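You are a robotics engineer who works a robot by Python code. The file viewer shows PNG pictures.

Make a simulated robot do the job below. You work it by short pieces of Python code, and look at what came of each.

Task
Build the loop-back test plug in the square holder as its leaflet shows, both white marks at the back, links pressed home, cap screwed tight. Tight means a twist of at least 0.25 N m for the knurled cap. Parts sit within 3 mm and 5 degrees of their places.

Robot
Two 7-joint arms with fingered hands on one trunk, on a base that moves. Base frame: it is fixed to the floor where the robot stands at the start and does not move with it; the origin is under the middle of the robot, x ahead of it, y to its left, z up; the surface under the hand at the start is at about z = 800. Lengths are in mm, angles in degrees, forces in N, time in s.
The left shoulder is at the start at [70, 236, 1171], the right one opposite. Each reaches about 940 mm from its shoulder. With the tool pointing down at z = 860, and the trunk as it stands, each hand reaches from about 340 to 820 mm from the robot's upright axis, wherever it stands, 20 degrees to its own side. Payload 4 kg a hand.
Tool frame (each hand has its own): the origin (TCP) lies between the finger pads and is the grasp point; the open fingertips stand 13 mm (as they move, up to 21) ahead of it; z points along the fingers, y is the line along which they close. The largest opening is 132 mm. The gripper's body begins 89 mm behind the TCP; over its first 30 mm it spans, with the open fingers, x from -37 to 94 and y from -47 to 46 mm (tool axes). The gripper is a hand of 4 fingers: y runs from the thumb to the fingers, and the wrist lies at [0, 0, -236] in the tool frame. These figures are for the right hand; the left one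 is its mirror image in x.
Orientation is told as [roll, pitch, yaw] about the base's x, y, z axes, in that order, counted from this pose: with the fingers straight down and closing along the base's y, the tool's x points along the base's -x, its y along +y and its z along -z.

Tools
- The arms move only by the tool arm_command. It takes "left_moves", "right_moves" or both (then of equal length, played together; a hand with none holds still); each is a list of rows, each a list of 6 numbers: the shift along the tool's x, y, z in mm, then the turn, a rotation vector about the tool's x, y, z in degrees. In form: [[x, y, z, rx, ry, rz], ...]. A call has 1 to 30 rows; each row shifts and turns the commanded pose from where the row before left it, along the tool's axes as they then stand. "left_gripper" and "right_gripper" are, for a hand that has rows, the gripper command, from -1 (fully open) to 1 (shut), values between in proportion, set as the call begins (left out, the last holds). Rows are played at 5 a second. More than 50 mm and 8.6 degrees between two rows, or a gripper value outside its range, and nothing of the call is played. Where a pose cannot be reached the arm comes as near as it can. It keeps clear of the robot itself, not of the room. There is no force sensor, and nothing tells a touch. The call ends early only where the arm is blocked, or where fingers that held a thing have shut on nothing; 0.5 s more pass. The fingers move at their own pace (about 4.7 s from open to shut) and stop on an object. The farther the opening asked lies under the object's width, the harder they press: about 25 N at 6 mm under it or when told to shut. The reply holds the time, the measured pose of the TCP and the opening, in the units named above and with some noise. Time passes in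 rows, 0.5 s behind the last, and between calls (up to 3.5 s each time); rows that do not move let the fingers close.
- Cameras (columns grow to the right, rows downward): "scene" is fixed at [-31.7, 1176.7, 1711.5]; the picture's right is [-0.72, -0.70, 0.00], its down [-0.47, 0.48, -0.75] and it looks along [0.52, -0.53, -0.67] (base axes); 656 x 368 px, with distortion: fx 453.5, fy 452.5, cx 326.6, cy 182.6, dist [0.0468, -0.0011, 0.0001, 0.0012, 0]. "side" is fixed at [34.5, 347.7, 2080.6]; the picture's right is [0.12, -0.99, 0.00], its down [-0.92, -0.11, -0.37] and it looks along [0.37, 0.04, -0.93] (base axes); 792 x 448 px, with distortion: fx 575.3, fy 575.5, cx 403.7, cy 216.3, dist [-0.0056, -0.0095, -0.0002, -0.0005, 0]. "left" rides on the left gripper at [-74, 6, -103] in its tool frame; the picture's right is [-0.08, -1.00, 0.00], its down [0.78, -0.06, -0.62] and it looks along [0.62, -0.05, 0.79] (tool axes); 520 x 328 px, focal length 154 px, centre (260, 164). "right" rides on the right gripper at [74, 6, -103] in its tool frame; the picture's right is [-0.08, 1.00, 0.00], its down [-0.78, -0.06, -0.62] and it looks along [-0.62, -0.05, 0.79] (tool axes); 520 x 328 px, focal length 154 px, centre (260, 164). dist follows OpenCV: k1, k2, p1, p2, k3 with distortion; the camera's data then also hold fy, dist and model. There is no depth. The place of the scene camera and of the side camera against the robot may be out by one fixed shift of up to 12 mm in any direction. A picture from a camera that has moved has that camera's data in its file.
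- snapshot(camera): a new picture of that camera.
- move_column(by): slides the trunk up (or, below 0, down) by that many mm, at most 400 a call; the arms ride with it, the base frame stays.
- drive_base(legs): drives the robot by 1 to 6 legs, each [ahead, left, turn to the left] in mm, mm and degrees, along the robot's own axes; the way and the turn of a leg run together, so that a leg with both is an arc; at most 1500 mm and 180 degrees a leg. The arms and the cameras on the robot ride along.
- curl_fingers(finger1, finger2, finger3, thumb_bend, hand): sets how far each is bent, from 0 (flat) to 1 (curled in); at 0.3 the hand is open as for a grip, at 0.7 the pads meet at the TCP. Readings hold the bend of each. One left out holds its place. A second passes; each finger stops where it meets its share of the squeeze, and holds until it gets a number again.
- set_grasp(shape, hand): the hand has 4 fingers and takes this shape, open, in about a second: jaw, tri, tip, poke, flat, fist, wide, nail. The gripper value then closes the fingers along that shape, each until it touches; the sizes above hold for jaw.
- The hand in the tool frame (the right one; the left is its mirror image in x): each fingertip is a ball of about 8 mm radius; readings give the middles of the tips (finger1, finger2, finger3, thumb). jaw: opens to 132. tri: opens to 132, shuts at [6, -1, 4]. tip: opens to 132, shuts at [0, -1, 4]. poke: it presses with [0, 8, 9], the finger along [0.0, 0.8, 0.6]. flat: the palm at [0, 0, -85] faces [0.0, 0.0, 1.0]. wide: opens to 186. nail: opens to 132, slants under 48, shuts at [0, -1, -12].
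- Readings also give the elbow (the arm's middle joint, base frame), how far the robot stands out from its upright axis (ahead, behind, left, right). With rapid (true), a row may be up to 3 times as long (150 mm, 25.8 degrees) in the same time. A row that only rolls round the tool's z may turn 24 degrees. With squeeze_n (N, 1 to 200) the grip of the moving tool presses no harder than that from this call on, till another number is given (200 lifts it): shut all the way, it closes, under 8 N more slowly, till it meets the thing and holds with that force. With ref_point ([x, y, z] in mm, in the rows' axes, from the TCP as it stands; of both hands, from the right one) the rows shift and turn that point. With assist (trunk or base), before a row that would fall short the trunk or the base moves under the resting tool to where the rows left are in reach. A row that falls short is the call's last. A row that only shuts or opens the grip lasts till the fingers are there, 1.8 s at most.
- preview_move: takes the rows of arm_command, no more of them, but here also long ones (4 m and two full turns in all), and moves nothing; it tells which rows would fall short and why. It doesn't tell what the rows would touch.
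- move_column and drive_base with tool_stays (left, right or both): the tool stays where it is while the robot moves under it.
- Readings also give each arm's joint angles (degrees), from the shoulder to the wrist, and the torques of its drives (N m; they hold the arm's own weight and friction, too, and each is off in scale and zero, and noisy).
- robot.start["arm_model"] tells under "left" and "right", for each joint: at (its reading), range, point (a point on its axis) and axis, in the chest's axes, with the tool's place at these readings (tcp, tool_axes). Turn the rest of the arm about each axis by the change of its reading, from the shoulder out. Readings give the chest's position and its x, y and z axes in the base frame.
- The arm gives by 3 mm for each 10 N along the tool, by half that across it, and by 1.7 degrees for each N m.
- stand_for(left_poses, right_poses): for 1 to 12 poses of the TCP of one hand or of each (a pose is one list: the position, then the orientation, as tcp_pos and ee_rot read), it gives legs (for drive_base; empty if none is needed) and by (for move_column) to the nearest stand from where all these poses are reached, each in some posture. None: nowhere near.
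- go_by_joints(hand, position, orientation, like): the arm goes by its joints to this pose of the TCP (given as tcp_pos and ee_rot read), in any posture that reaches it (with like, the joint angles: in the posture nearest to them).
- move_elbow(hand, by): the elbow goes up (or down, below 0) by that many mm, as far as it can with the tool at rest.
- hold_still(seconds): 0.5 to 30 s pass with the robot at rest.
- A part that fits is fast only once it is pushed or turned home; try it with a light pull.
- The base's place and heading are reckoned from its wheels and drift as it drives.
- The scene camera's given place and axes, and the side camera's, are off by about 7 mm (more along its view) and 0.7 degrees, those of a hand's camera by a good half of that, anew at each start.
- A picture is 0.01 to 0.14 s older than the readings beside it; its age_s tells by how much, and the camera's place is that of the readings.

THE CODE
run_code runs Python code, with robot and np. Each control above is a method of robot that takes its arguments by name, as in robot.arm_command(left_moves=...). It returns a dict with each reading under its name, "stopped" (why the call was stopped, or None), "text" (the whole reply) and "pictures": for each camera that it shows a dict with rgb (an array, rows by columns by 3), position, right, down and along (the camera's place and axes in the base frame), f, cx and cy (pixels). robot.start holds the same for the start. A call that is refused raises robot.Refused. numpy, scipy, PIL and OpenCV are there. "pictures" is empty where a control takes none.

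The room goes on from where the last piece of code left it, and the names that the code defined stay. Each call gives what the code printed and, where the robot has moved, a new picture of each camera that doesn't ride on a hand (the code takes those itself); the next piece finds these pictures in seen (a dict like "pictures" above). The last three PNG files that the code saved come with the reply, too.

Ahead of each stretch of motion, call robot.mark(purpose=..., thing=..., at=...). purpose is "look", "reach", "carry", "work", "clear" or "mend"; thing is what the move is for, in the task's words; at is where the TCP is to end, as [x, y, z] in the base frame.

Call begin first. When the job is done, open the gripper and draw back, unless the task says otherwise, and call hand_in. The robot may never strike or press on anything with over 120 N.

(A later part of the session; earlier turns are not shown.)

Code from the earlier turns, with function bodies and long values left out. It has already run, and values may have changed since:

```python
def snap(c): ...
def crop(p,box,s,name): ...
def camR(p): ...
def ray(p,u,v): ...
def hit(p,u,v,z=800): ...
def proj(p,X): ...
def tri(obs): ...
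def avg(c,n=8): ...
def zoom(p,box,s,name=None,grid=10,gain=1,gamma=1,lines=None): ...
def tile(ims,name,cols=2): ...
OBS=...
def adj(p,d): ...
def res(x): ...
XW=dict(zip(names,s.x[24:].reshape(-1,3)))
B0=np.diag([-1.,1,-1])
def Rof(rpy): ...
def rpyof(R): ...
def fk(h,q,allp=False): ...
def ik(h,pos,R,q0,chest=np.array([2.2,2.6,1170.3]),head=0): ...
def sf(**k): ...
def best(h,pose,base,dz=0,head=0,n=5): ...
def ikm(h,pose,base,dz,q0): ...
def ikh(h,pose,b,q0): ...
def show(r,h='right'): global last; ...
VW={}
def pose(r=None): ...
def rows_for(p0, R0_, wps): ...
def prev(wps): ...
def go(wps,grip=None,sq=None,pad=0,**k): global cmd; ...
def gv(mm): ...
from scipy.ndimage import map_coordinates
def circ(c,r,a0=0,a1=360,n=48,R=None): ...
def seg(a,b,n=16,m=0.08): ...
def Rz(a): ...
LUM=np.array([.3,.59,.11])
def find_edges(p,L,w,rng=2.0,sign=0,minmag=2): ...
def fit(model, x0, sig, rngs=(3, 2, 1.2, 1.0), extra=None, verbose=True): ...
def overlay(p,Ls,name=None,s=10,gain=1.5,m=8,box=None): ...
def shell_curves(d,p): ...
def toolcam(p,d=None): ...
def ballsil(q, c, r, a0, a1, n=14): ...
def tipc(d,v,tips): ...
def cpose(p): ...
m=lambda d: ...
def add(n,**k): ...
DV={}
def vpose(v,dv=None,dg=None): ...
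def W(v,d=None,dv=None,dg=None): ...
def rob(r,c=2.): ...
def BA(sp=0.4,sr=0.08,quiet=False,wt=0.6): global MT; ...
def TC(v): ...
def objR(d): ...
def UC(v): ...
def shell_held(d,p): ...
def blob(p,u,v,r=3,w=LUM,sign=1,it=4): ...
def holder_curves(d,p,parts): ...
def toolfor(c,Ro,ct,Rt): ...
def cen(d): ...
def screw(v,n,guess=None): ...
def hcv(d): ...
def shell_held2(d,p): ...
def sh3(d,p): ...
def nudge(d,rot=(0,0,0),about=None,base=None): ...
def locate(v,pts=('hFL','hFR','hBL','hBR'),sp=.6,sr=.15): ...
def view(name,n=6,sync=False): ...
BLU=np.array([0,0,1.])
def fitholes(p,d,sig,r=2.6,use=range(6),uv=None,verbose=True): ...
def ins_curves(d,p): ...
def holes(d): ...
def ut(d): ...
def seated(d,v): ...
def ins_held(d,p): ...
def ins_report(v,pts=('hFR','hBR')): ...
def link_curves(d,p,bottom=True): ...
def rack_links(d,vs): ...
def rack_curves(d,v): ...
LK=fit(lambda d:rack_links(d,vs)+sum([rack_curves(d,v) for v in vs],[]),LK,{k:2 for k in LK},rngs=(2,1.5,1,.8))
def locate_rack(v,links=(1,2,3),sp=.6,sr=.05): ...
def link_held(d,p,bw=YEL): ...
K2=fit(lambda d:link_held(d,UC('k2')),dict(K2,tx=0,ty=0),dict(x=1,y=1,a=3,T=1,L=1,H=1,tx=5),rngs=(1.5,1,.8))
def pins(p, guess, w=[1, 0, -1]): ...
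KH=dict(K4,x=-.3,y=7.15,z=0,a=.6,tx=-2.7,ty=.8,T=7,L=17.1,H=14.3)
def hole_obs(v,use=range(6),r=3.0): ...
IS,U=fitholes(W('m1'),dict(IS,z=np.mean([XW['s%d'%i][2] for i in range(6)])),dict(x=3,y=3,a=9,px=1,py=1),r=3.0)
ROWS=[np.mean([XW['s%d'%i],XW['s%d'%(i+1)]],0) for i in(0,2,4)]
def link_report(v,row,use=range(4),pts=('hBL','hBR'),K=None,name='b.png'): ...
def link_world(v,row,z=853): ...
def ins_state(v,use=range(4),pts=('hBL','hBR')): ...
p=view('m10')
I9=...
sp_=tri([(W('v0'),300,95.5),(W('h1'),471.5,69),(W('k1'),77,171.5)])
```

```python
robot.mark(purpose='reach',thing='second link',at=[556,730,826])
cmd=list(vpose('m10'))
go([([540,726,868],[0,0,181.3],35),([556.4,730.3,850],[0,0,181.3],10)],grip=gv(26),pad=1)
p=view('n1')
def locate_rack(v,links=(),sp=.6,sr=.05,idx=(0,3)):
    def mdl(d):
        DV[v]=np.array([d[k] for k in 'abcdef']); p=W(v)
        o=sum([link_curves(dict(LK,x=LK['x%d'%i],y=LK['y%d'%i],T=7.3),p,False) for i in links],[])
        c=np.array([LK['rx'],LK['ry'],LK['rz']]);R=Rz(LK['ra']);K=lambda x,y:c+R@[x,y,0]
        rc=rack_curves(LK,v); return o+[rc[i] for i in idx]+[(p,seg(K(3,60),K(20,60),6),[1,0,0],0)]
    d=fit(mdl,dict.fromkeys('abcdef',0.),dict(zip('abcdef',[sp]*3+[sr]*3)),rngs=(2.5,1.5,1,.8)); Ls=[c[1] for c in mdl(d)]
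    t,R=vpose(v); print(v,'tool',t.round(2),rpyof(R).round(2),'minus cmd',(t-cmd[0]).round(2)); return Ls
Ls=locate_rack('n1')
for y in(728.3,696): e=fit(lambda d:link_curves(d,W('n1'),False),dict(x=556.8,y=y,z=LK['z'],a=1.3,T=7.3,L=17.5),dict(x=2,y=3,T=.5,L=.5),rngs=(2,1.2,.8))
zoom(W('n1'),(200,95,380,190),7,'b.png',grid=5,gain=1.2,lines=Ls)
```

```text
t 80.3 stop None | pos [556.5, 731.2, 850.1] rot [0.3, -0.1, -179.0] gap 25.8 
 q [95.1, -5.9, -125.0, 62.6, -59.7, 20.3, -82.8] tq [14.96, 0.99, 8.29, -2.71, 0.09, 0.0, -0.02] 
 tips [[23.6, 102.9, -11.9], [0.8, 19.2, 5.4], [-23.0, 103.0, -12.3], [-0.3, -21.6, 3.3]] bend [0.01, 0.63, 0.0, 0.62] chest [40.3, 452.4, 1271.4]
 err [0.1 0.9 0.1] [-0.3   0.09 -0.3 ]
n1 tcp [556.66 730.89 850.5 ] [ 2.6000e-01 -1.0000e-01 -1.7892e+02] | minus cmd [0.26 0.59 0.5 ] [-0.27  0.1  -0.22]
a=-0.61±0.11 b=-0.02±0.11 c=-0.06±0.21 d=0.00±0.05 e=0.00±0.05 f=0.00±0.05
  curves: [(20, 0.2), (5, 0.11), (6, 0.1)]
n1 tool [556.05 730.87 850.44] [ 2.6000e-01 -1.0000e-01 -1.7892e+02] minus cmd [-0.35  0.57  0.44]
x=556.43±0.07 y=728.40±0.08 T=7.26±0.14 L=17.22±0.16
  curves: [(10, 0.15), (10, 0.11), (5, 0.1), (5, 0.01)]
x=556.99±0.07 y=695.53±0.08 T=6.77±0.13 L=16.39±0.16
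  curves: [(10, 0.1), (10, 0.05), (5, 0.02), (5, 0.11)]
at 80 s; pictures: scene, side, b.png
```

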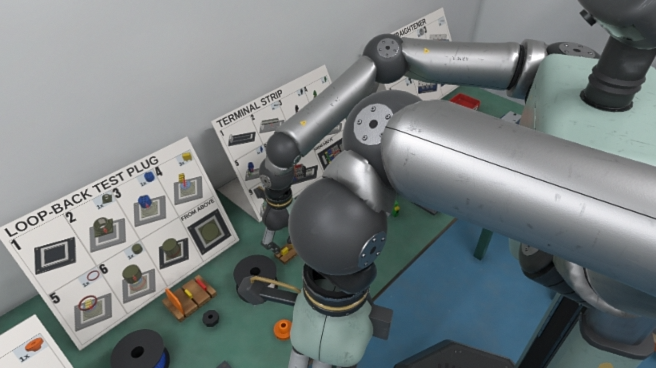

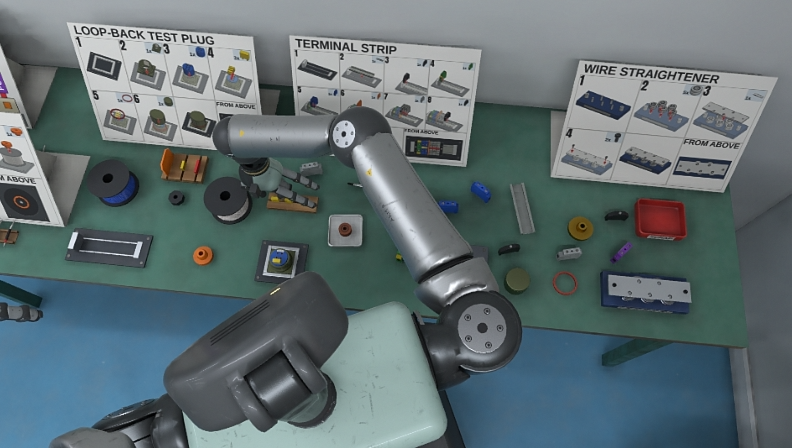

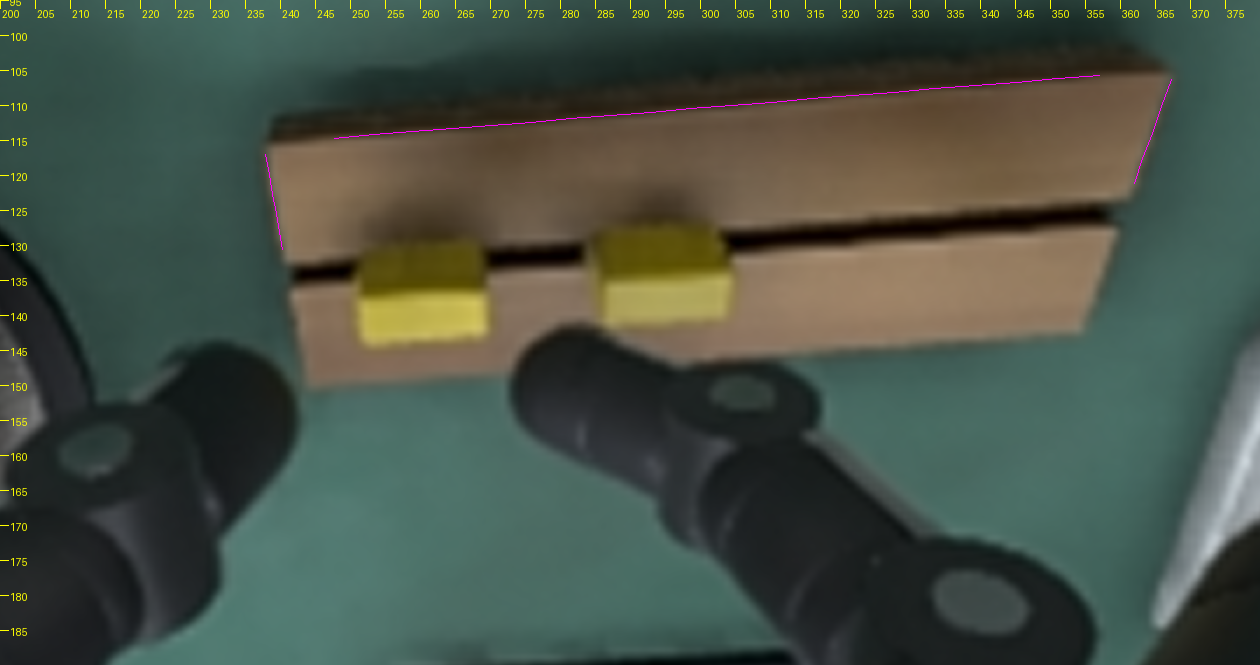

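```python
go([(*nudge([.25,-.4,-12]),6),(*nudge([.25,-.4,-24.6]),3.2)],pad=1)
p=view('n2'); Ls=locate_rack('n2')
t,R=vpose('n2'); c=(R@B0).T@(np.array([556.4,728.4,LK['z']])-t);print(c)
N2=fit(lambda d:link_held(d,UC('n2'))[:5],dict(K2,x=c[0],y=c[1],z=c[2],a=0,tx=0,ty=0),dict(x=1,y=1,a=3,T=1,L=1,H=1),rngs=(1.5,1,.8))
zoom(W('n2'),(200,95,380,190),7,'b.png',grid=5,gain=1.2,lines=Ls)
```

```text
t 82.3 stop None | pos [556.6, 729.5, 825.4] rot [0.2, 0.0, -179.0] gap 25.7 
 q [92.4, -6.8, -126.4, 60.1, -58.1, 19.4, -83.3] tq [14.6, 0.04, 7.8, -2.9, 0.11, 0.08, -0.06] 
 tips [[23.6, 102.9, -11.9], [0.8, 19.2, 5.4], [-23.0, 103.0, -12.3], [-0.3, -21.6, 3.3]] bend [0.01, 0.63, 0.0, 0.62] chest [40.0, 452.1, 1271.4]
 err [-0.  -0.4  0. ] [-0.2 -0.  -0.3]
n2 tcp [555.95 729.66 825.81] [ 1.3000e-01  3.0000e-02 -1.7889e+02] | minus cmd [-0.7  -0.24  0.41] [-0.13 -0.03 -0.19]
a=0.59±0.09 b=0.51±0.09 c=0.51±0.16 d=-0.01±0.05 e=-0.00±0.05 f=-0.01±0.05
  curves: [(20, 0.09), (5, 0.02), (6, 0.15)]
n2 tool [556.54 730.17 826.32] [ 1.400e-01  3.000e-02 -1.789e+02] minus cmd [-0.11  0.27  0.92]
[ 0.17273329  1.7661445  -0.53059179]
T=7.01±0.10 L=17.16±0.12 H=14.54±0.20 x=0.28±0.05 y=1.82±0.06 a=0.67±0.67
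  curves: [(14, 0.01), (14, 0.07), (6, 0.0), (6, 0.0), (8, 0.08)]
at 82 s; pictures: scene, side, b.png
```

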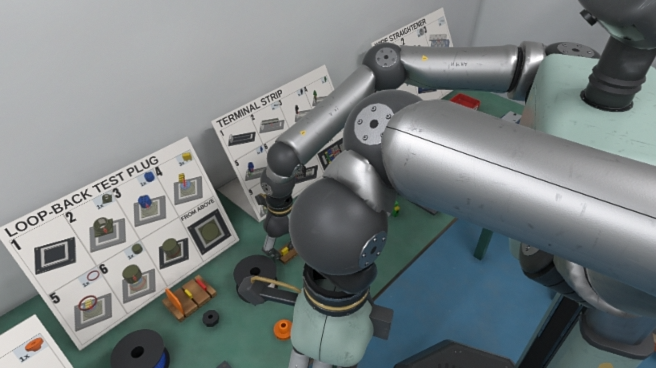

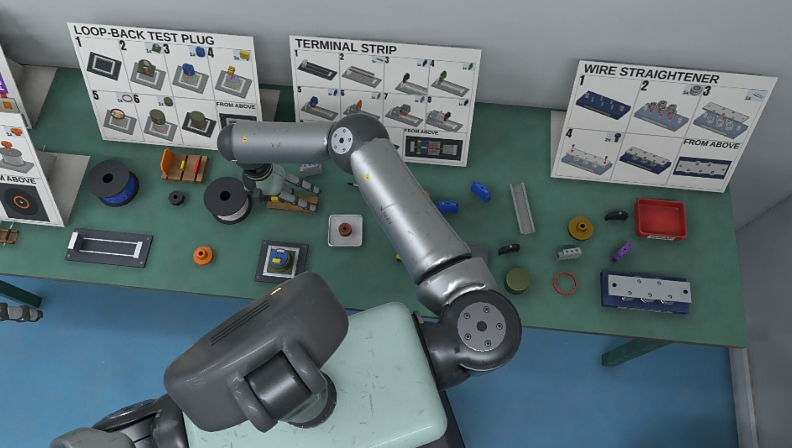

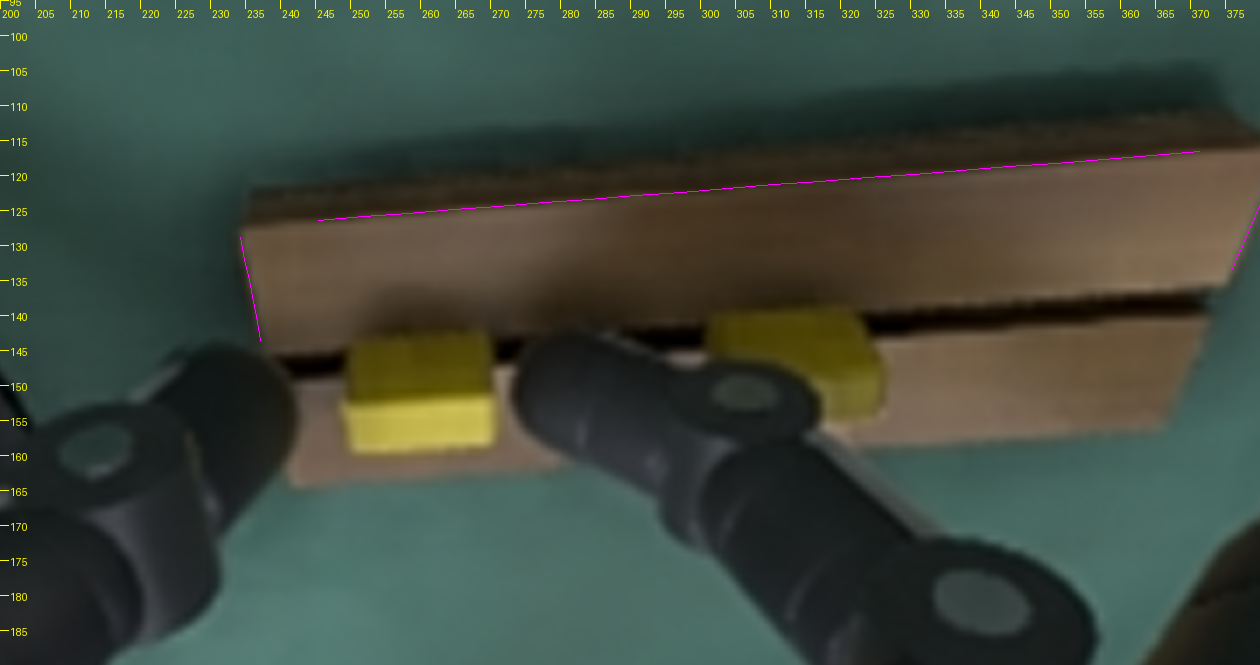

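```python
go([],grip=gv(12.5),sq=8,pad=4)
p=view('n3'); Ls=locate_rack('n3')
t,R=vpose('n3'); zl=LK['z']-t[2]
robot.mark(purpose='carry',thing='second link',at=[407,686,861])
go([(*nudge([0,0,14]),5),(*nudge([-8,-5,48]),12)])
p=view('n4',10)
tile([zoom(VW[v],(215,125,305,175),12,grid=5,gain=1.4) for v in('n3','n4')],'b.png',1)
```

```text
t 84.2 stop None | pos [556.4, 729.5, 825.2] rot [0.2, -0.1, -179.0] gap 16.2 
 q [92.3, -6.8, -126.4, 60.2, -58.1, 19.3, -83.3] tq [14.95, 0.0, 7.57, -3.29, -0.02, -0.02, 0.0] 
 tips [[22.7, 80.6, 1.9], [0.1, 14.9, 5.1], [-22.4, 86.3, 0.7], [-0.3, -15.7, 3.6]] bend [0.23, 0.66, 0.17, 0.65] chest [40.1, 452.2, 1271.4]
 err [-0.2 -0.4 -0.2] [-0.2  0.1 -0.3]
n3 tcp [555.79 729.72 825.62] [ 1.3000e-01 -3.0000e-02 -1.7889e+02] | minus cmd [-0.86 -0.18  0.22] [-0.13  0.03 -0.19]
a=0.67±0.15 b=0.46±0.11 c=0.67±0.29 d=0.01±0.05 e=0.00±0.05 f=0.03±0.06
  curves: [(18, 0.09), (2, 0.45), (5, 0.1)]
n3 tool [556.46 730.17 826.29] [ 1.2000e-01 -3.0000e-02 -1.7886e+02] minus cmd [-0.19  0.27  0.89]
t 86.0 stop None | pos [547.8, 726.0, 874.1] rot [0.2, 0.0, -179.0] gap 16.2 
 q [97.9, -3.7, -122.7, 67.8, -61.4, 19.3, -80.9] tq [14.32, 0.85, 8.38, -3.2, -0.04, 0.08, -0.14] 
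 tips [[23.0, 77.9, 3.9], [0.1, 14.9, 5.1], [-22.9, 84.2, 1.8], [-0.3, -15.7, 3.6]] bend [0.26, 0.66, 0.18, 0.65] chest [40.1, 452.1, 1271.4]
 err [-0.9  1.1  0.7] [-0.2 -0.  -0.3]
n4 tcp [548.17 726.02 874.37] [ 1.2000e-01 -2.0000e-02 -1.7893e+02] | minus cmd [-0.48  1.12  0.97] [-0.12  0.02 -0.23]
at 86 s; pictures: scene, side, b.png
```

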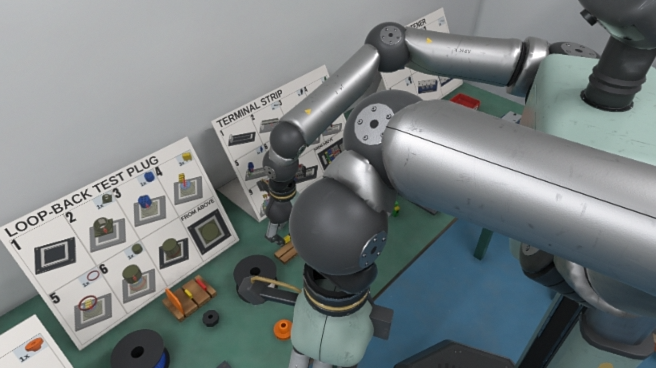

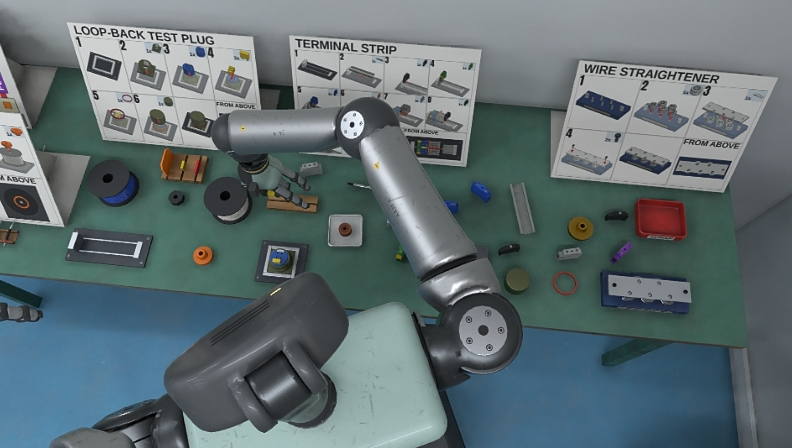

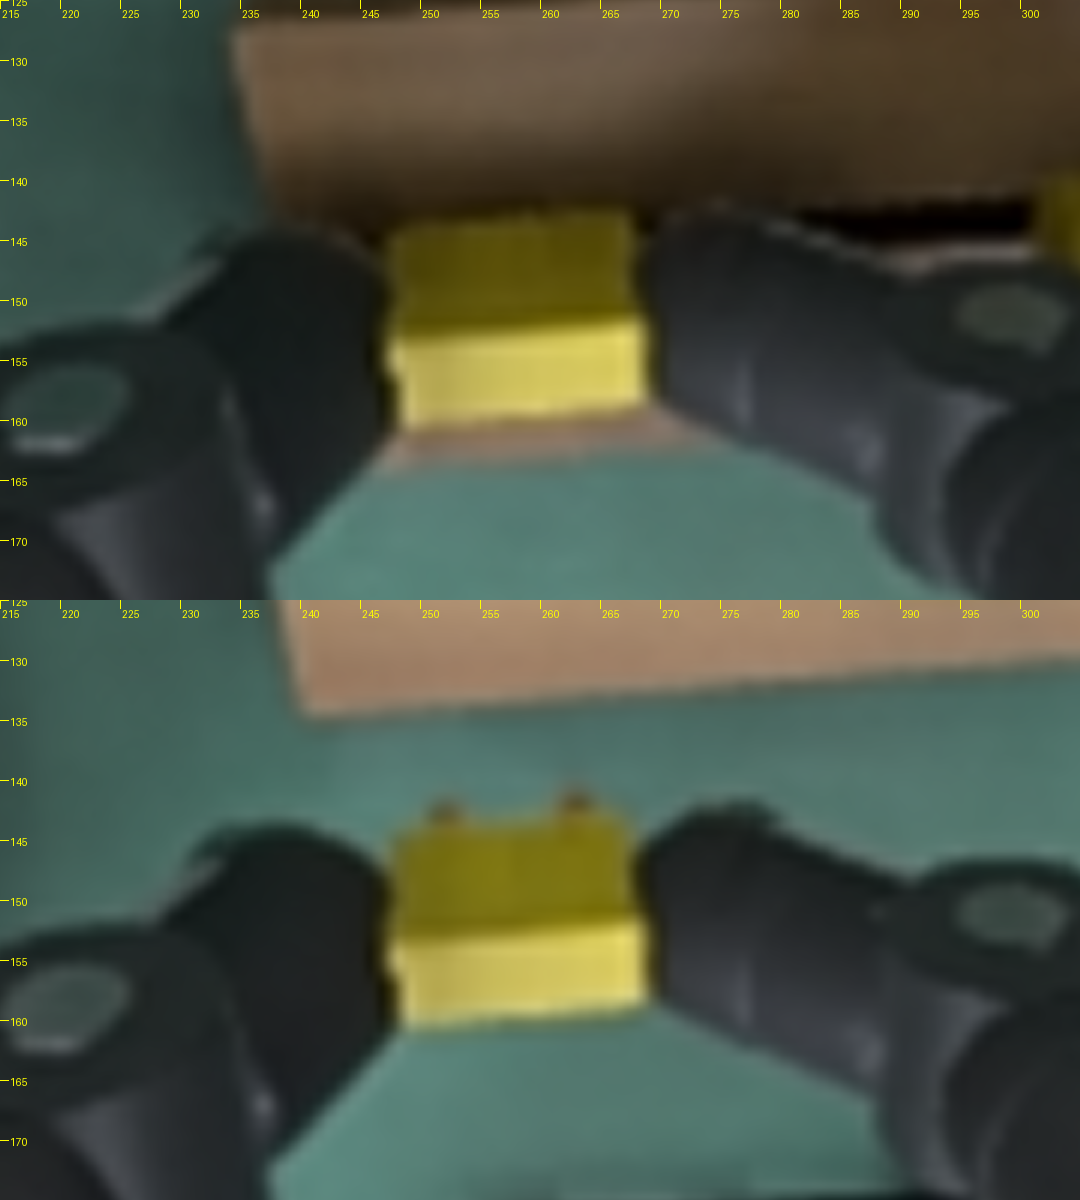

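```python
def pin_tips(p,guess,w):
    img=p['f32']@np.array(w,float);out=[]
    for u,v in guess:
        for it in range(3):
            g=np.arange(-3,3.01,.1); I=np.mean([map_coordinates(img,[v+dv-.08*g,u+g],order=3) for dv in(.2,.6,1.0)],0); J=I-np.linspace(I[0],I[-1],len(g)); Wt=np.clip(J-.3*J.max(),0,None); u+=(Wt*g).sum()/Wt.sum()
            g=np.arange(-1,1.01,.05); I=map_coordinates(img,[v+g,u+0*g],order=3); v+=g[np.argmax(np.gradient(I))]
        out.append((u,v))
    return np.array(out)
def link_in_hand(v,z,y0,guess,w):
    u=UC(v); K=dict(KH,x=.5,y=y0,z=z,a=0,tx=0,ty=0); pn=pin_tips(VW[v],guess,w); print('pins px',pn.round(2).tolist())
    for it in range(2):
        K=fit(lambda d:link_held(d,u)[:4],K,dict(x=2,y=2,a=5,L=.5,T=.5),rngs=(2,1.2,.8),verbose=it)
        tip=np.mean([hit(u,*q,z-22.8) for q in pn],0)+[1.25,-.1,0]
        K['tx']=np.degrees((tip[1]-K['y'])/22.8);K['ty']=-np.degrees((tip[0]-K['x'])/22.8)
    print('tip',tip.round(2),'tx,ty',round(K['tx'],2),round(K['ty'],2)); return K,tip
_=link_in_hand('m1',0,7,[(259.2,140.3),(269.8,139.3)],[0,0,-1]);_=link_in_hand('k4',0,7,[(259.2,140.3),(269.8,139.3)],[0,0,-1])
KH2,pt2=link_in_hand('n4',-.2,0,[(252,141.6),(263,140.7)],[0,0,-1])
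for v in('m9','m10'):
    p=W(v);print(v,np.array([hit(p,*blob(p,*q,r=2.4,w=BLU,sign=-1),838.6) for q in proj(p,holes(I9)[:4])]).round(2).tolist())
p=W('m3');print(np.array([hit(p,*blob(p,*q,r=2.4,w=BLU,sign=-1),838.6) for q in proj(p,holes(IS)[:4])]).round(2).tolist())
```

```text
pins px [[259.28, 140.35], [269.75, 139.05]]
T=6.84±0.11 L=17.03±0.12 x=-0.36±0.05 y=7.12±0.06 a=1.39±0.75
  curves: [(14, 0.05), (14, 0.1), (6, 0.05), (6, 0.1)]
tip [ -0.5    6.22 -22.8 ] tx,ty -2.26 0.34
pins px [[259.51, 141.5], [270.48, 140.3]]
T=6.40±0.10 L=16.92±0.13 x=-0.30±0.05 y=7.10±0.07 a=1.53±0.75
  curves: [(14, 0.02), (14, 0.09), (6, 0.0), (6, 0.1)]
tip [  0.82   6.6  -22.8 ] tx,ty -1.27 -2.82
pins px [[252.0, 142.05], [262.96, 141.3]]
T=6.80±0.10 L=17.12±0.14 x=0.54±0.05 y=0.41±0.07 a=0.07±0.72
  curves: [(14, 0.01), (14, 0.09), (6, 0.05), (6, 0.19)]
tip [  1.21  -0.51 -23.  ] tx,ty -2.31 -1.68
m9 [[417.57, 689.15, 838.6], [417.46, 679.14, 838.6], [406.77, 689.2, 838.6], [406.52, 679.45, 838.6]]
m10 [[417.57, 689.29, 838.6], [417.43, 679.3, 838.6], [406.94, 689.37, 838.6], [406.72, 679.47, 838.6]]
[[416.7, 689.74, 838.6], [416.86, 679.8, 838.6], [406.06, 689.46, 838.6], [406.24, 679.58, 838.6]]
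at 86 s; pictures: none, as the robot has not moved
```

```python
for i,X in enumerate([[417.57,689.22],[417.45,679.22],[406.88,689.3],[406.65,679.45]]):
    XW['t%d'%i]=np.r_[X,838.6]
pt=np.array([.7,-.6,-23.0]);KH2=dict(KH2,tx=-2.4,ty=-.4,a=.2)
row=np.array([406.77,684.37,838.6])
tp,tR=toolfor(pt,objR(KH2),row+[0,0,9],Rz(179.2));print(tp,rpyof(tR))
cmd=[cmd[0]+[0,.4,.4],vpose('n4')[1]]
go([(tp+[25,5,14],tR,30),(tp+[1,0,8],tR,14),(tp,tR,4)],pad=1)
p=view('o1',10)
import io,contextlib
def quiet_locate(v,pts=('hBL','hBR')):
    with contextlib.redirect_stdout(io.StringIO()): t,R=locate(v,pts,sr=.05)
    print(v,'tool',t.round(2),rpyof(R).round(2),'minus cmd',(t-VW[v]['cmd'][0]).round(2),'dv',DV[v].round(2)); return t,R
def hw(v,names,z=838.6):
    p=W(v); return np.array([hit(p,*blob(p,*proj(p,XW[n])[0],r=2.4,w=BLU,sign=-1),z) for n in names])
t,R=quiet_locate('o1'); Hs=hw('o1',['t0','t1','t2','t3']);print(Hs.round(2).tolist())
K_,tip=link_in_hand('o1',-.2,.4,[(252,141.4),(263,140.5)],[0,0,-1])
print('pins-row',(t+R@B0@pt-Hs[2:].mean(0)).round(2))
zoom(p,(215,100,305,175),14,'b.png',grid=5,gain=1.5)
```

```text
[407.31563955 684.72429208 870.6092754 ] [  2.40003898   0.39988303 179.00837653]
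t 88.5 stop None | pos [407.0, 683.7, 870.0] rot [2.4, 0.2, 179.2] gap 16.2 
 q [98.7, -2.2, -116.1, 95.7, -65.0, 7.1, -56.0] tq [12.79, 1.67, 10.41, -1.82, 0.09, 0.0, -0.09] 
 tips [[23.0, 77.9, 3.9], [0.1, 14.9, 5.1], [-22.9, 84.2, 1.8], [-0.3, -15.7, 3.6]] bend [0.26, 0.66, 0.18, 0.65] chest [39.7, 452.0, 1271.0]
 err [-0.3 -1.  -0.6] [0.   0.2  0.19]
o1 tcp [406.73 683.29 870.22] [  2.4    0.22 179.17] | minus cmd [-0.58 -1.43 -0.39] [0.   0.18 0.16]
o1 tool [406.45 683.83 870.65] [  2.4    0.22 179.17] minus cmd [-0.87 -0.89  0.04] dv [-0.29  0.54  0.43  0.01 -0.    0.  ]
[[417.57, 689.11, 838.6], [417.47, 679.18, 838.6], [406.95, 689.28, 838.6], [406.71, 679.42, 838.6]]
pins px [[252.09, 142.65], [261.84, 140.65]]
T=6.89±0.11 L=17.09±0.13 x=0.59±0.06 y=0.43±0.07 a=-0.63±0.72
  curves: [(14, 0.01), (14, 0.15), (6, 0.05), (6, 0.15)]
tip [  1.15  -1.   -23.  ] tx,ty -3.6 -1.4
pins-row [-0.99 -0.87  9.04]
at 89 s; pictures: scene, side, b.png
```

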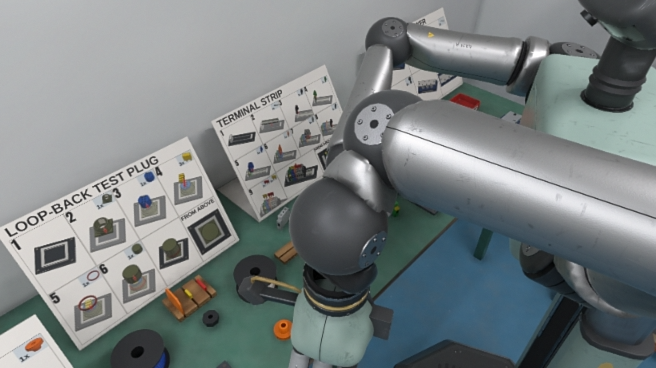

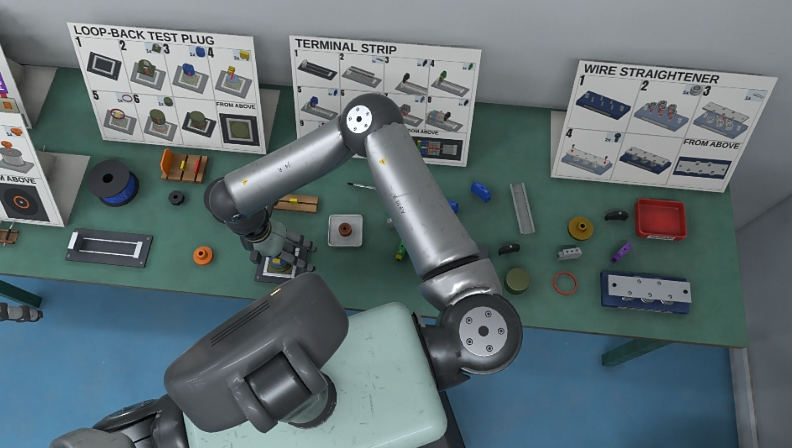

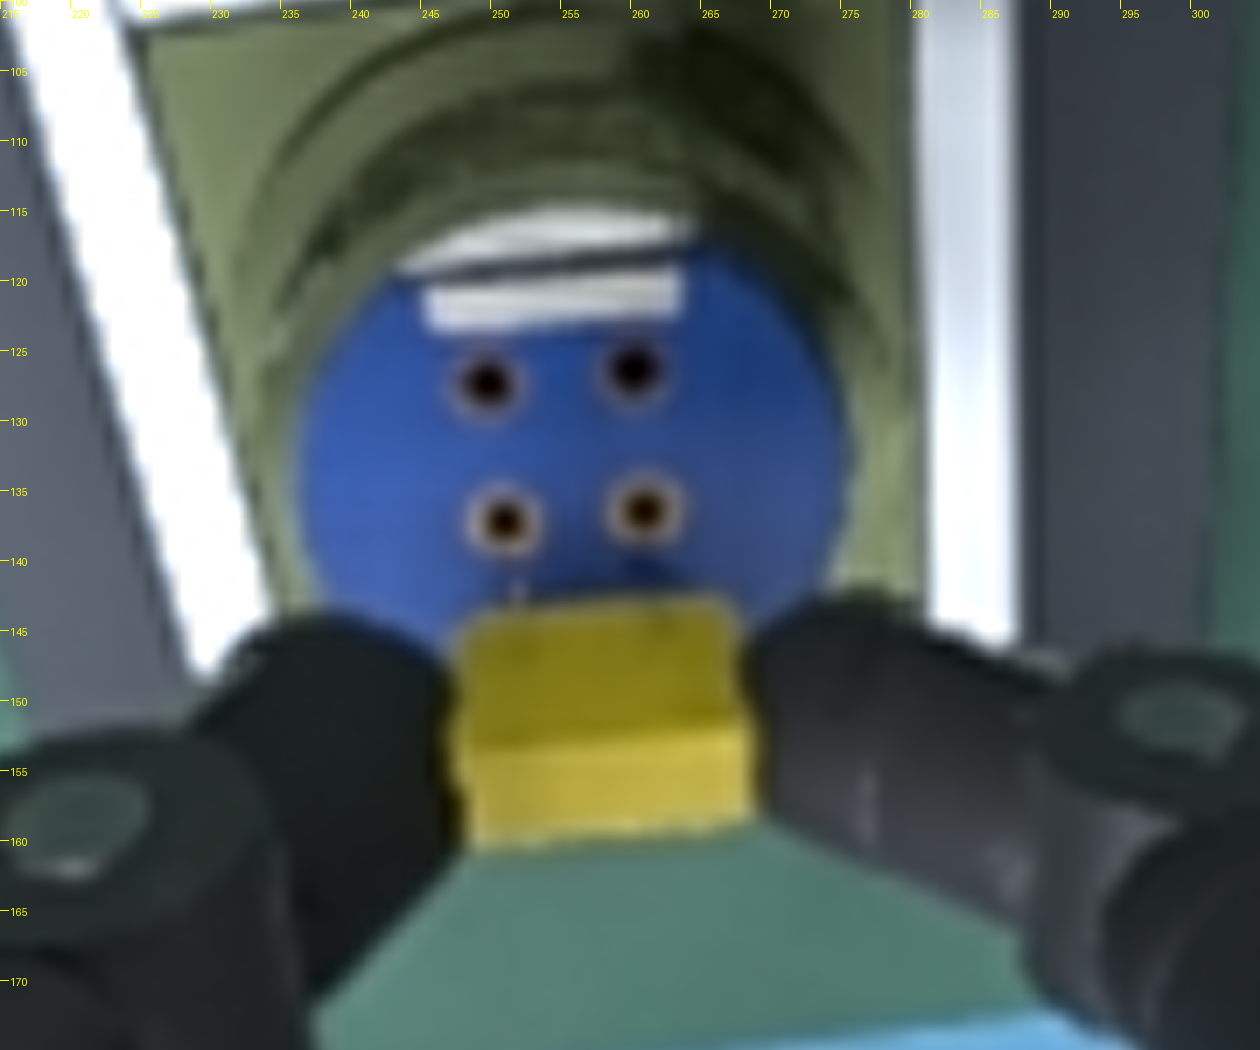

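```python
def link_est(v,z,y0,guess):
    u=UC(v); out=[]
    K=fit(lambda d:link_held(d,u)[:5],dict(K2,x=0,y=y0,z=z,tx=-2.4,a=.3),dict(x=1,y=1,a=3,ty=5,L=.5,T=.5),rngs=(1.5,1,.8))
    print(' by body',(cen(K)+objR(K)@[0,0,-22.8]).round(2))
    for w in([1,0,-1],[1,-1,0],-LUM):
        pn=pin_tips(VW[v],guess,w); print(' by pins',pn.round(2).tolist(),(np.mean([hit(u,*q,z-22.8) for q in pn],0)).round(2))
link_est('k4',0,7.1,[(259.2,140.5),(269.8,139.7)]);link_est('n4',-.2,.4,[(252,141.6),(263,140.8)])
```

```text
T=6.71±0.10 L=16.92±0.13 x=-0.29±0.05 y=7.11±0.07 a=0.65±0.73 ty=0.84±0.46
  curves: [(14, 0.05), (14, 0.09), (6, 0.0), (6, 0.1), (8, 0.05)]
 by body [ -0.62   6.15 -22.78]
 by pins [[259.05, 140.95], [269.76, 140.6]] [ -0.61   6.17 -22.8 ]
 by pins [[259.06, 140.45], [269.62, 139.6]] [ -1.42   6.15 -22.8 ]
 by pins [[256.13, 140.4], [270.69, 140.2]] [ -1.19   5.27 -22.8 ]
T=6.92±0.10 L=17.13±0.14 x=0.54±0.05 y=0.41±0.07 a=-0.20±0.71 ty=-0.17±0.46
  curves: [(14, 0.02), (14, 0.1), (6, 0.01), (6, 0.18), (8, 0.06)]
 by body [  0.61  -0.54 -22.98]
 by pins [[252.27, 142.9], [262.93, 141.75]] [  0.67  -0.36 -23.  ]
 by pins [[252.32, 141.65], [262.73, 140.75]] [ -0.55  -0.32 -23.  ]
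 by pins [[251.89, 141.8], [262.98, 141.25]] [ -0.21  -0.43 -23.  ]
at 89 s; pictures: none, as the robot has not moved
```

```python
pt=np.array([.45,-.3,-23.0]); row=Hs[2:].mean(0); ref=Hs[:2].mean(0)
def rep2(v,K,names=('t0','t1')):
    t,R=quiet_locate(v); d=hw(v,names).mean(0)-ref if names else np.zeros(3); print('ref shift',d.round(2),'pins-row',(t+R@B0@pt-row-d).round(2))
    fit(lambda d:link_held(d,UC(v))[:4],K,dict(x=2,y=2,a=5,L=.5,T=.5),rngs=(2,1.2,.8))
    zoom(VW[v],(215,100,305,175),14,'b.png',grid=5,gain=1.5)
go([(*nudge([.5,.8,-3]),3),(*nudge([.5,.8,-7.4]),2.2)],pad=1)
p=view('o2'); rep2('o2',KH2)
```

```text
t 90.0 stop None | pos [407.5, 685.2, 863.9] rot [2.4, 0.2, 179.2] gap 16.2 
 q [97.9, -2.5, -116.7, 94.9, -64.5, 6.6, -56.4] tq [12.81, 1.68, 9.91, -1.77, 0.01, 0.09, -0.12] 
 tips [[23.0, 77.9, 3.9], [0.1, 14.9, 5.1], [-22.9, 84.2, 1.8], [-0.3, -15.7, 3.6]] bend [0.26, 0.66, 0.18, 0.65] chest [39.7, 451.9, 1271.0]
 err [-0.3 -0.3  0.7] [0.   0.2  0.19]
o2 tcp [406.83 684.64 863.67] [  2.38   0.22 179.16] | minus cmd [-0.99 -0.89  0.46] [0.02 0.18 0.15]
o2 tool [407.06 684.71 863.38] [  2.38   0.22 179.16] minus cmd [-0.76 -0.81  0.17] dv [ 0.23  0.07 -0.3   0.   -0.    0.  ]
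ref shift [-0.26 -0.09  0.  ] pins-row [ 0.12 -0.2   1.78]
T=6.50±0.12 L=17.15±0.14 x=0.35±0.06 y=0.41±0.07 a=-0.53±0.79
  curves: [(14, 0.08), (14, 0.23), (6, 0.02), (6, 0.19)]
at 90 s; pictures: scene, side, b.png
```

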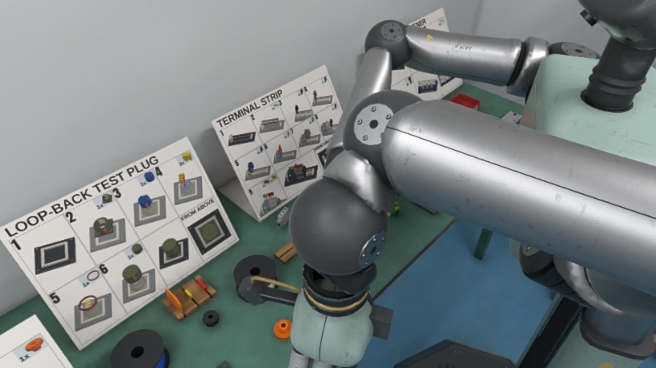

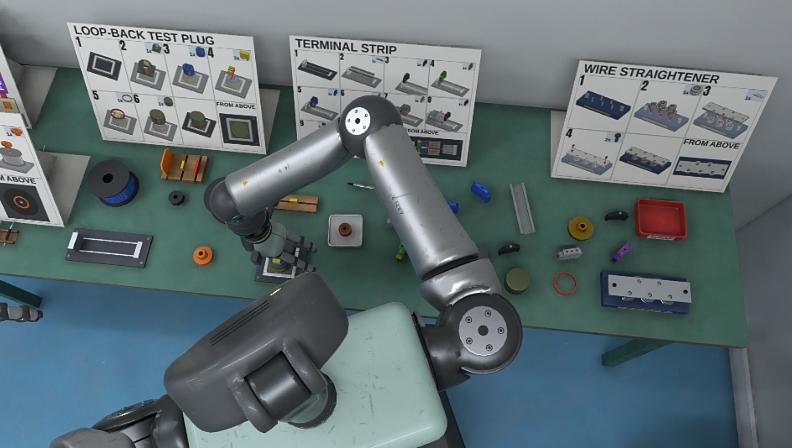

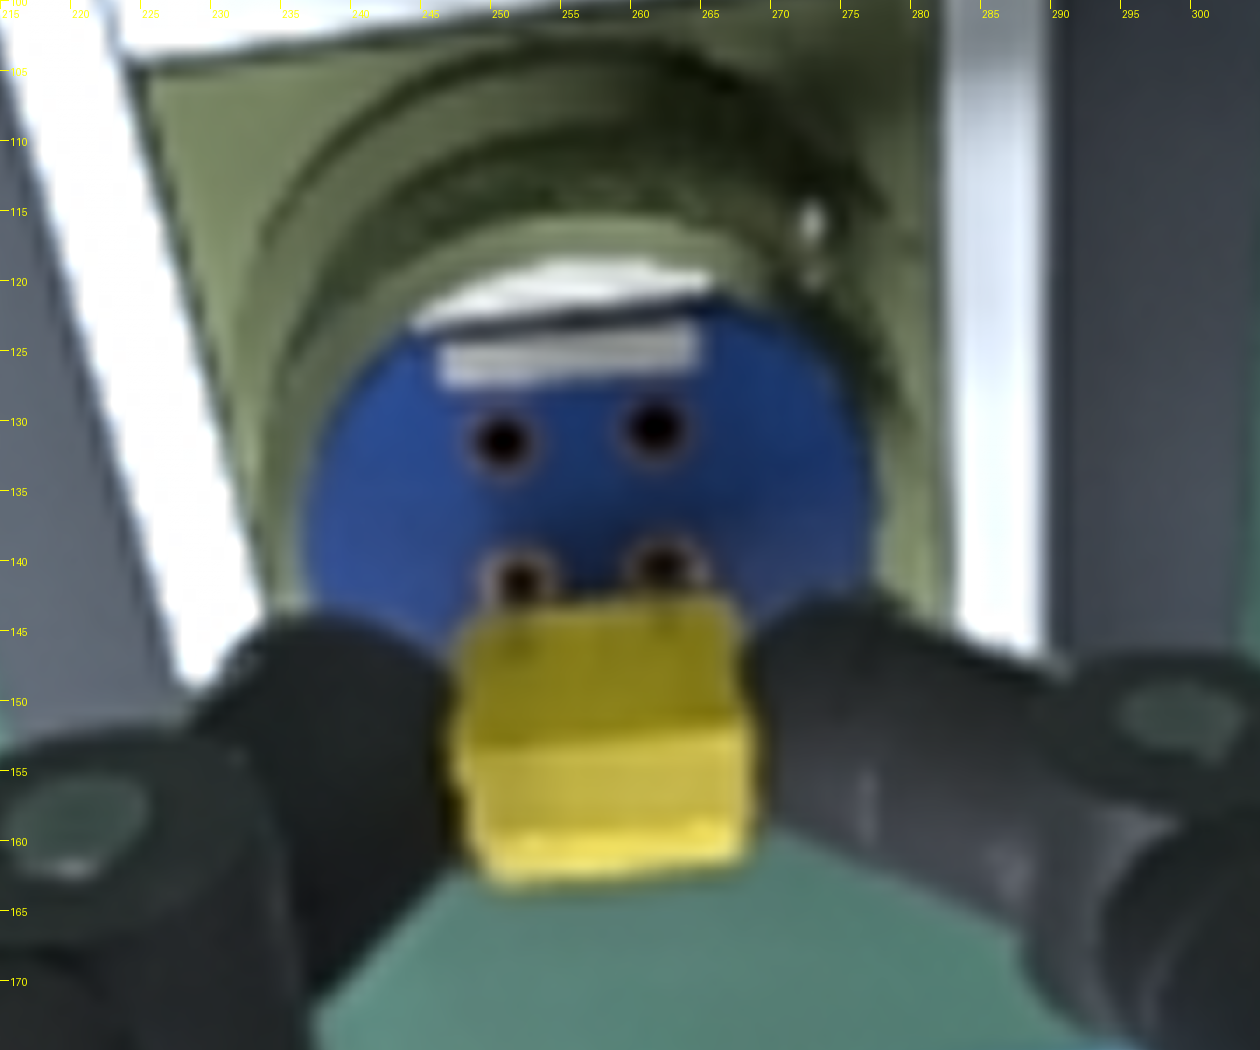

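```python
robot.mark(purpose='work',thing='second link',at=[407,685,852])
go([(*nudge([0,.1,-4.8]),.8)],pad=1)
p=view('o3'); rep2('o3',KH2)
```

```text
t 91.7 stop None | pos [408.3, 684.3, 859.3] rot [2.4, 0.2, 179.1] gap 16.2 
 q [97.4, -2.6, -117.0, 94.4, -64.3, 6.4, -56.7] tq [12.29, 1.38, 9.84, -1.44, 0.0, -0.09, 0.0] 
 tips [[23.0, 77.9, 3.9], [0.1, 14.9, 5.1], [-22.9, 84.2, 1.8], [-0.3, -15.7, 3.6]] bend [0.26, 0.66, 0.18, 0.65] chest [39.7, 452.0, 1271.0]
 err [ 0.5 -1.3  0.9] [0.   0.2  0.09]
o3 tcp [407.78 683.97 859.62] [  2.44   0.22 179.13] | minus cmd [-0.04 -1.66  1.21] [-0.03  0.18  0.12]
o3 tool [407.59 685.18 858.67] [  2.43   0.21 179.13] minus cmd [-0.23 -0.45  0.26] dv [-0.19  1.21 -0.95  0.01  0.01  0.  ]
ref shift [-0.19  0.17  0.  ] pins-row [ 0.58 -0.01 -2.93]
T=7.84±0.12 L=17.10±0.13 x=0.73±0.06 y=0.43±0.07 a=0.55±0.80
  curves: [(14, 0.2), (14, 0.15), (6, 0.1), (6, 0.1)]
at 92 s; pictures: scene, side, b.png
```

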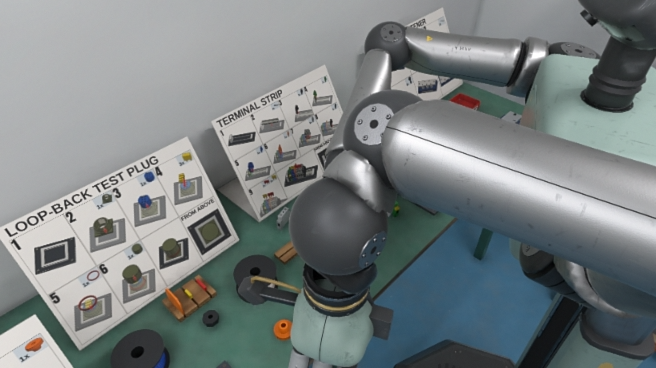

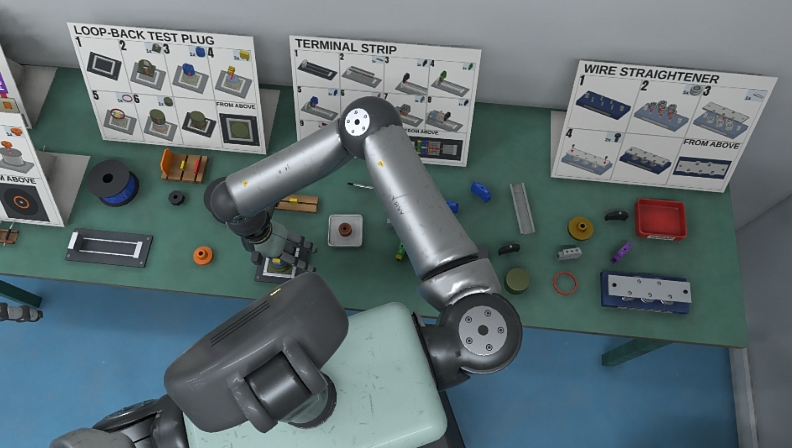

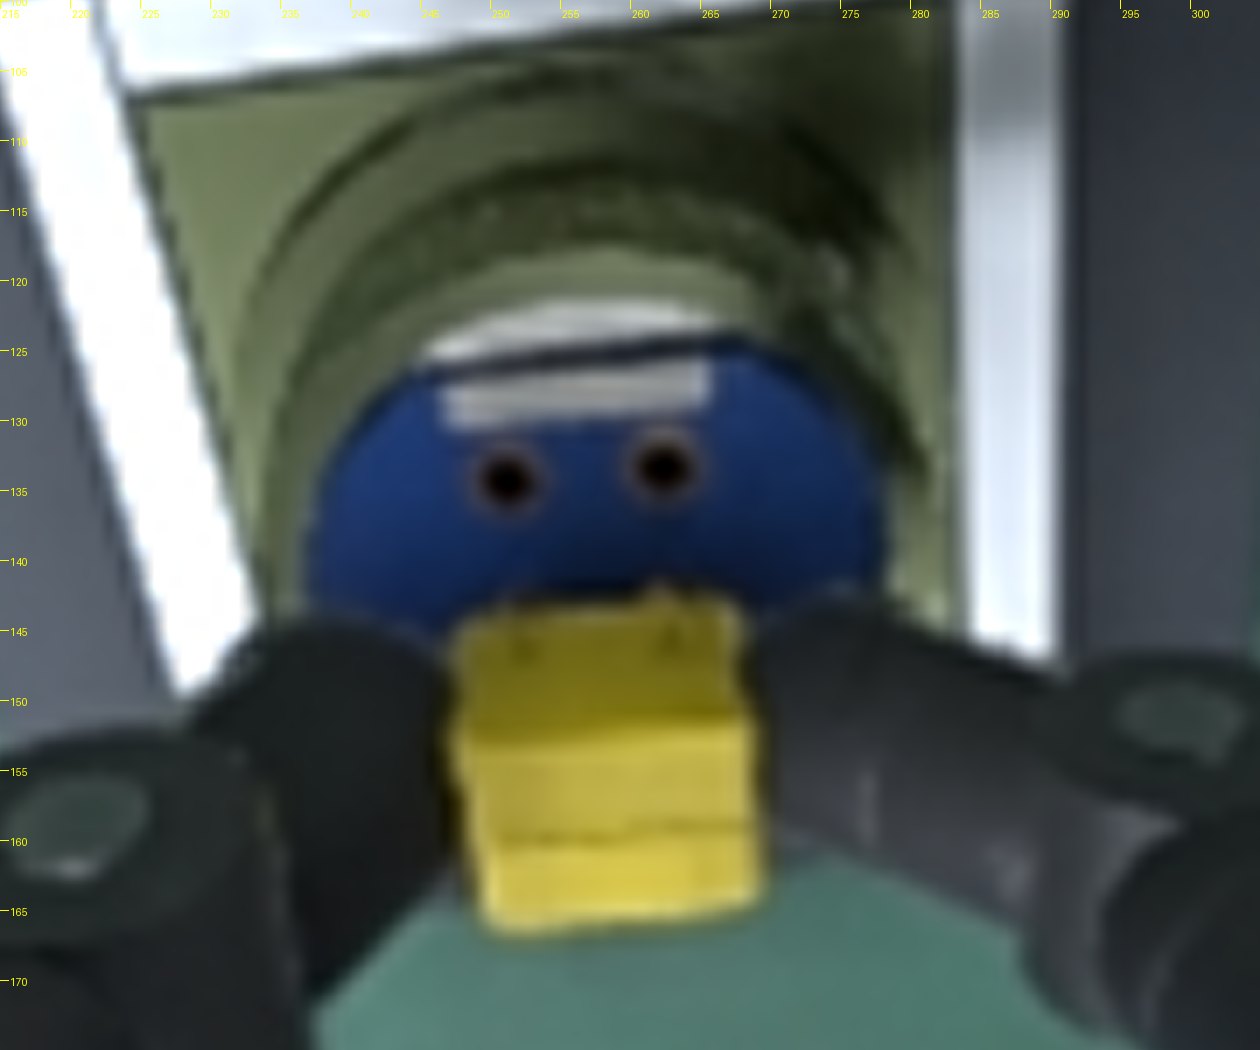

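```python
go([(*nudge([-.3,0,-9]),1)],sq=10,pad=1)
p=view('o4'); rep2('o4',KH2)
go([(*nudge([0,0,6.3]),1.6)],pad=1)
p=view('o5'); quiet_locate('o5')
for v in('o4','o5'): print([blob(VW[v],*q,r=2.4,w=BLU,sign=-1) for q in proj(W('o4'),[XW['t0'],XW['t1']])])
tile([zoom(VW[v],(218,105,298,180),9,grid=5,gain=1.6) for v in('o4','o5')],'b.png')
```

```text
t 94.0 stop None | pos [407.9, 684.3, 852.5] rot [2.1, 0.3, 179.1] gap 16.5 
 q [96.7, -2.7, -117.4, 94.1, -63.7, 5.5, -56.9] tq [10.27, 0.98, 6.81, 0.35, -0.03, 0.1, -0.06] 
 tips [[23.2, 76.5, 3.3], [0.1, 14.9, 5.1], [-22.9, 84.2, 1.8], [-0.3, -15.1, 1.9]] bend [0.27, 0.66, 0.18, 0.65] chest [39.0, 451.6, 1271.7]
 err [ 0.4 -1.3  3.1] [0.3  0.09 0.09]
o4 tcp [407.44 684.82 852.56] [  2.04   0.36 179.12] | minus cmd [-0.07 -0.81  3.16] [0.36 0.04 0.11]
o4 tool [407.18 685.31 853.04] [  2.04   0.36 179.12] minus cmd [-0.33 -0.32  3.63] dv [-0.26  0.49  0.47  0.   -0.    0.  ]
ref shift [-0.15 -0.04  0.  ] pins-row [ 0.2   0.48 -8.56]
T=7.37±0.11 L=17.18±0.13 x=0.87±0.05 y=1.14±0.07 a=1.08±0.73
  curves: [(14, 0.09), (14, 0.1), (6, 0.05), (6, 0.17)]
t 95.1 stop None | pos [408.9, 684.4, 855.7] rot [2.4, 0.3, 179.1] gap 15.0 
 q [97.0, -2.6, -117.2, 94.3, -64.1, 6.0, -56.8] tq [12.92, 0.92, 10.53, -1.1, -0.03, 0.03, -0.06] 
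 tips [[23.2, 76.5, 3.3], [0.4, 13.8, 4.4], [-22.9, 84.2, 1.8], [-0.1, -15.3, 2.6]] bend [0.27, 0.66, 0.18, 0.66] chest [40.5, 451.3, 1271.1]
 err [ 1.4 -1.2 -0. ] [0.   0.1  0.09]
o5 tcp [408.41 684.71 855.46] [  2.35   0.32 179.14] | minus cmd [ 0.9  -0.92 -0.25] [0.05 0.08 0.13]
o5 tool [407.61 684.33 855.28] [  2.36   0.31 179.13] minus cmd [ 0.09 -1.3  -0.43] dv [-0.81 -0.38 -0.18 -0.    0.01 -0.  ]
[(251.67, 137.1), (263.3, 135.94)]
[(250.63, 136.45), (262.15, 135.16)]
at 95 s; pictures: scene, side, b.png
```

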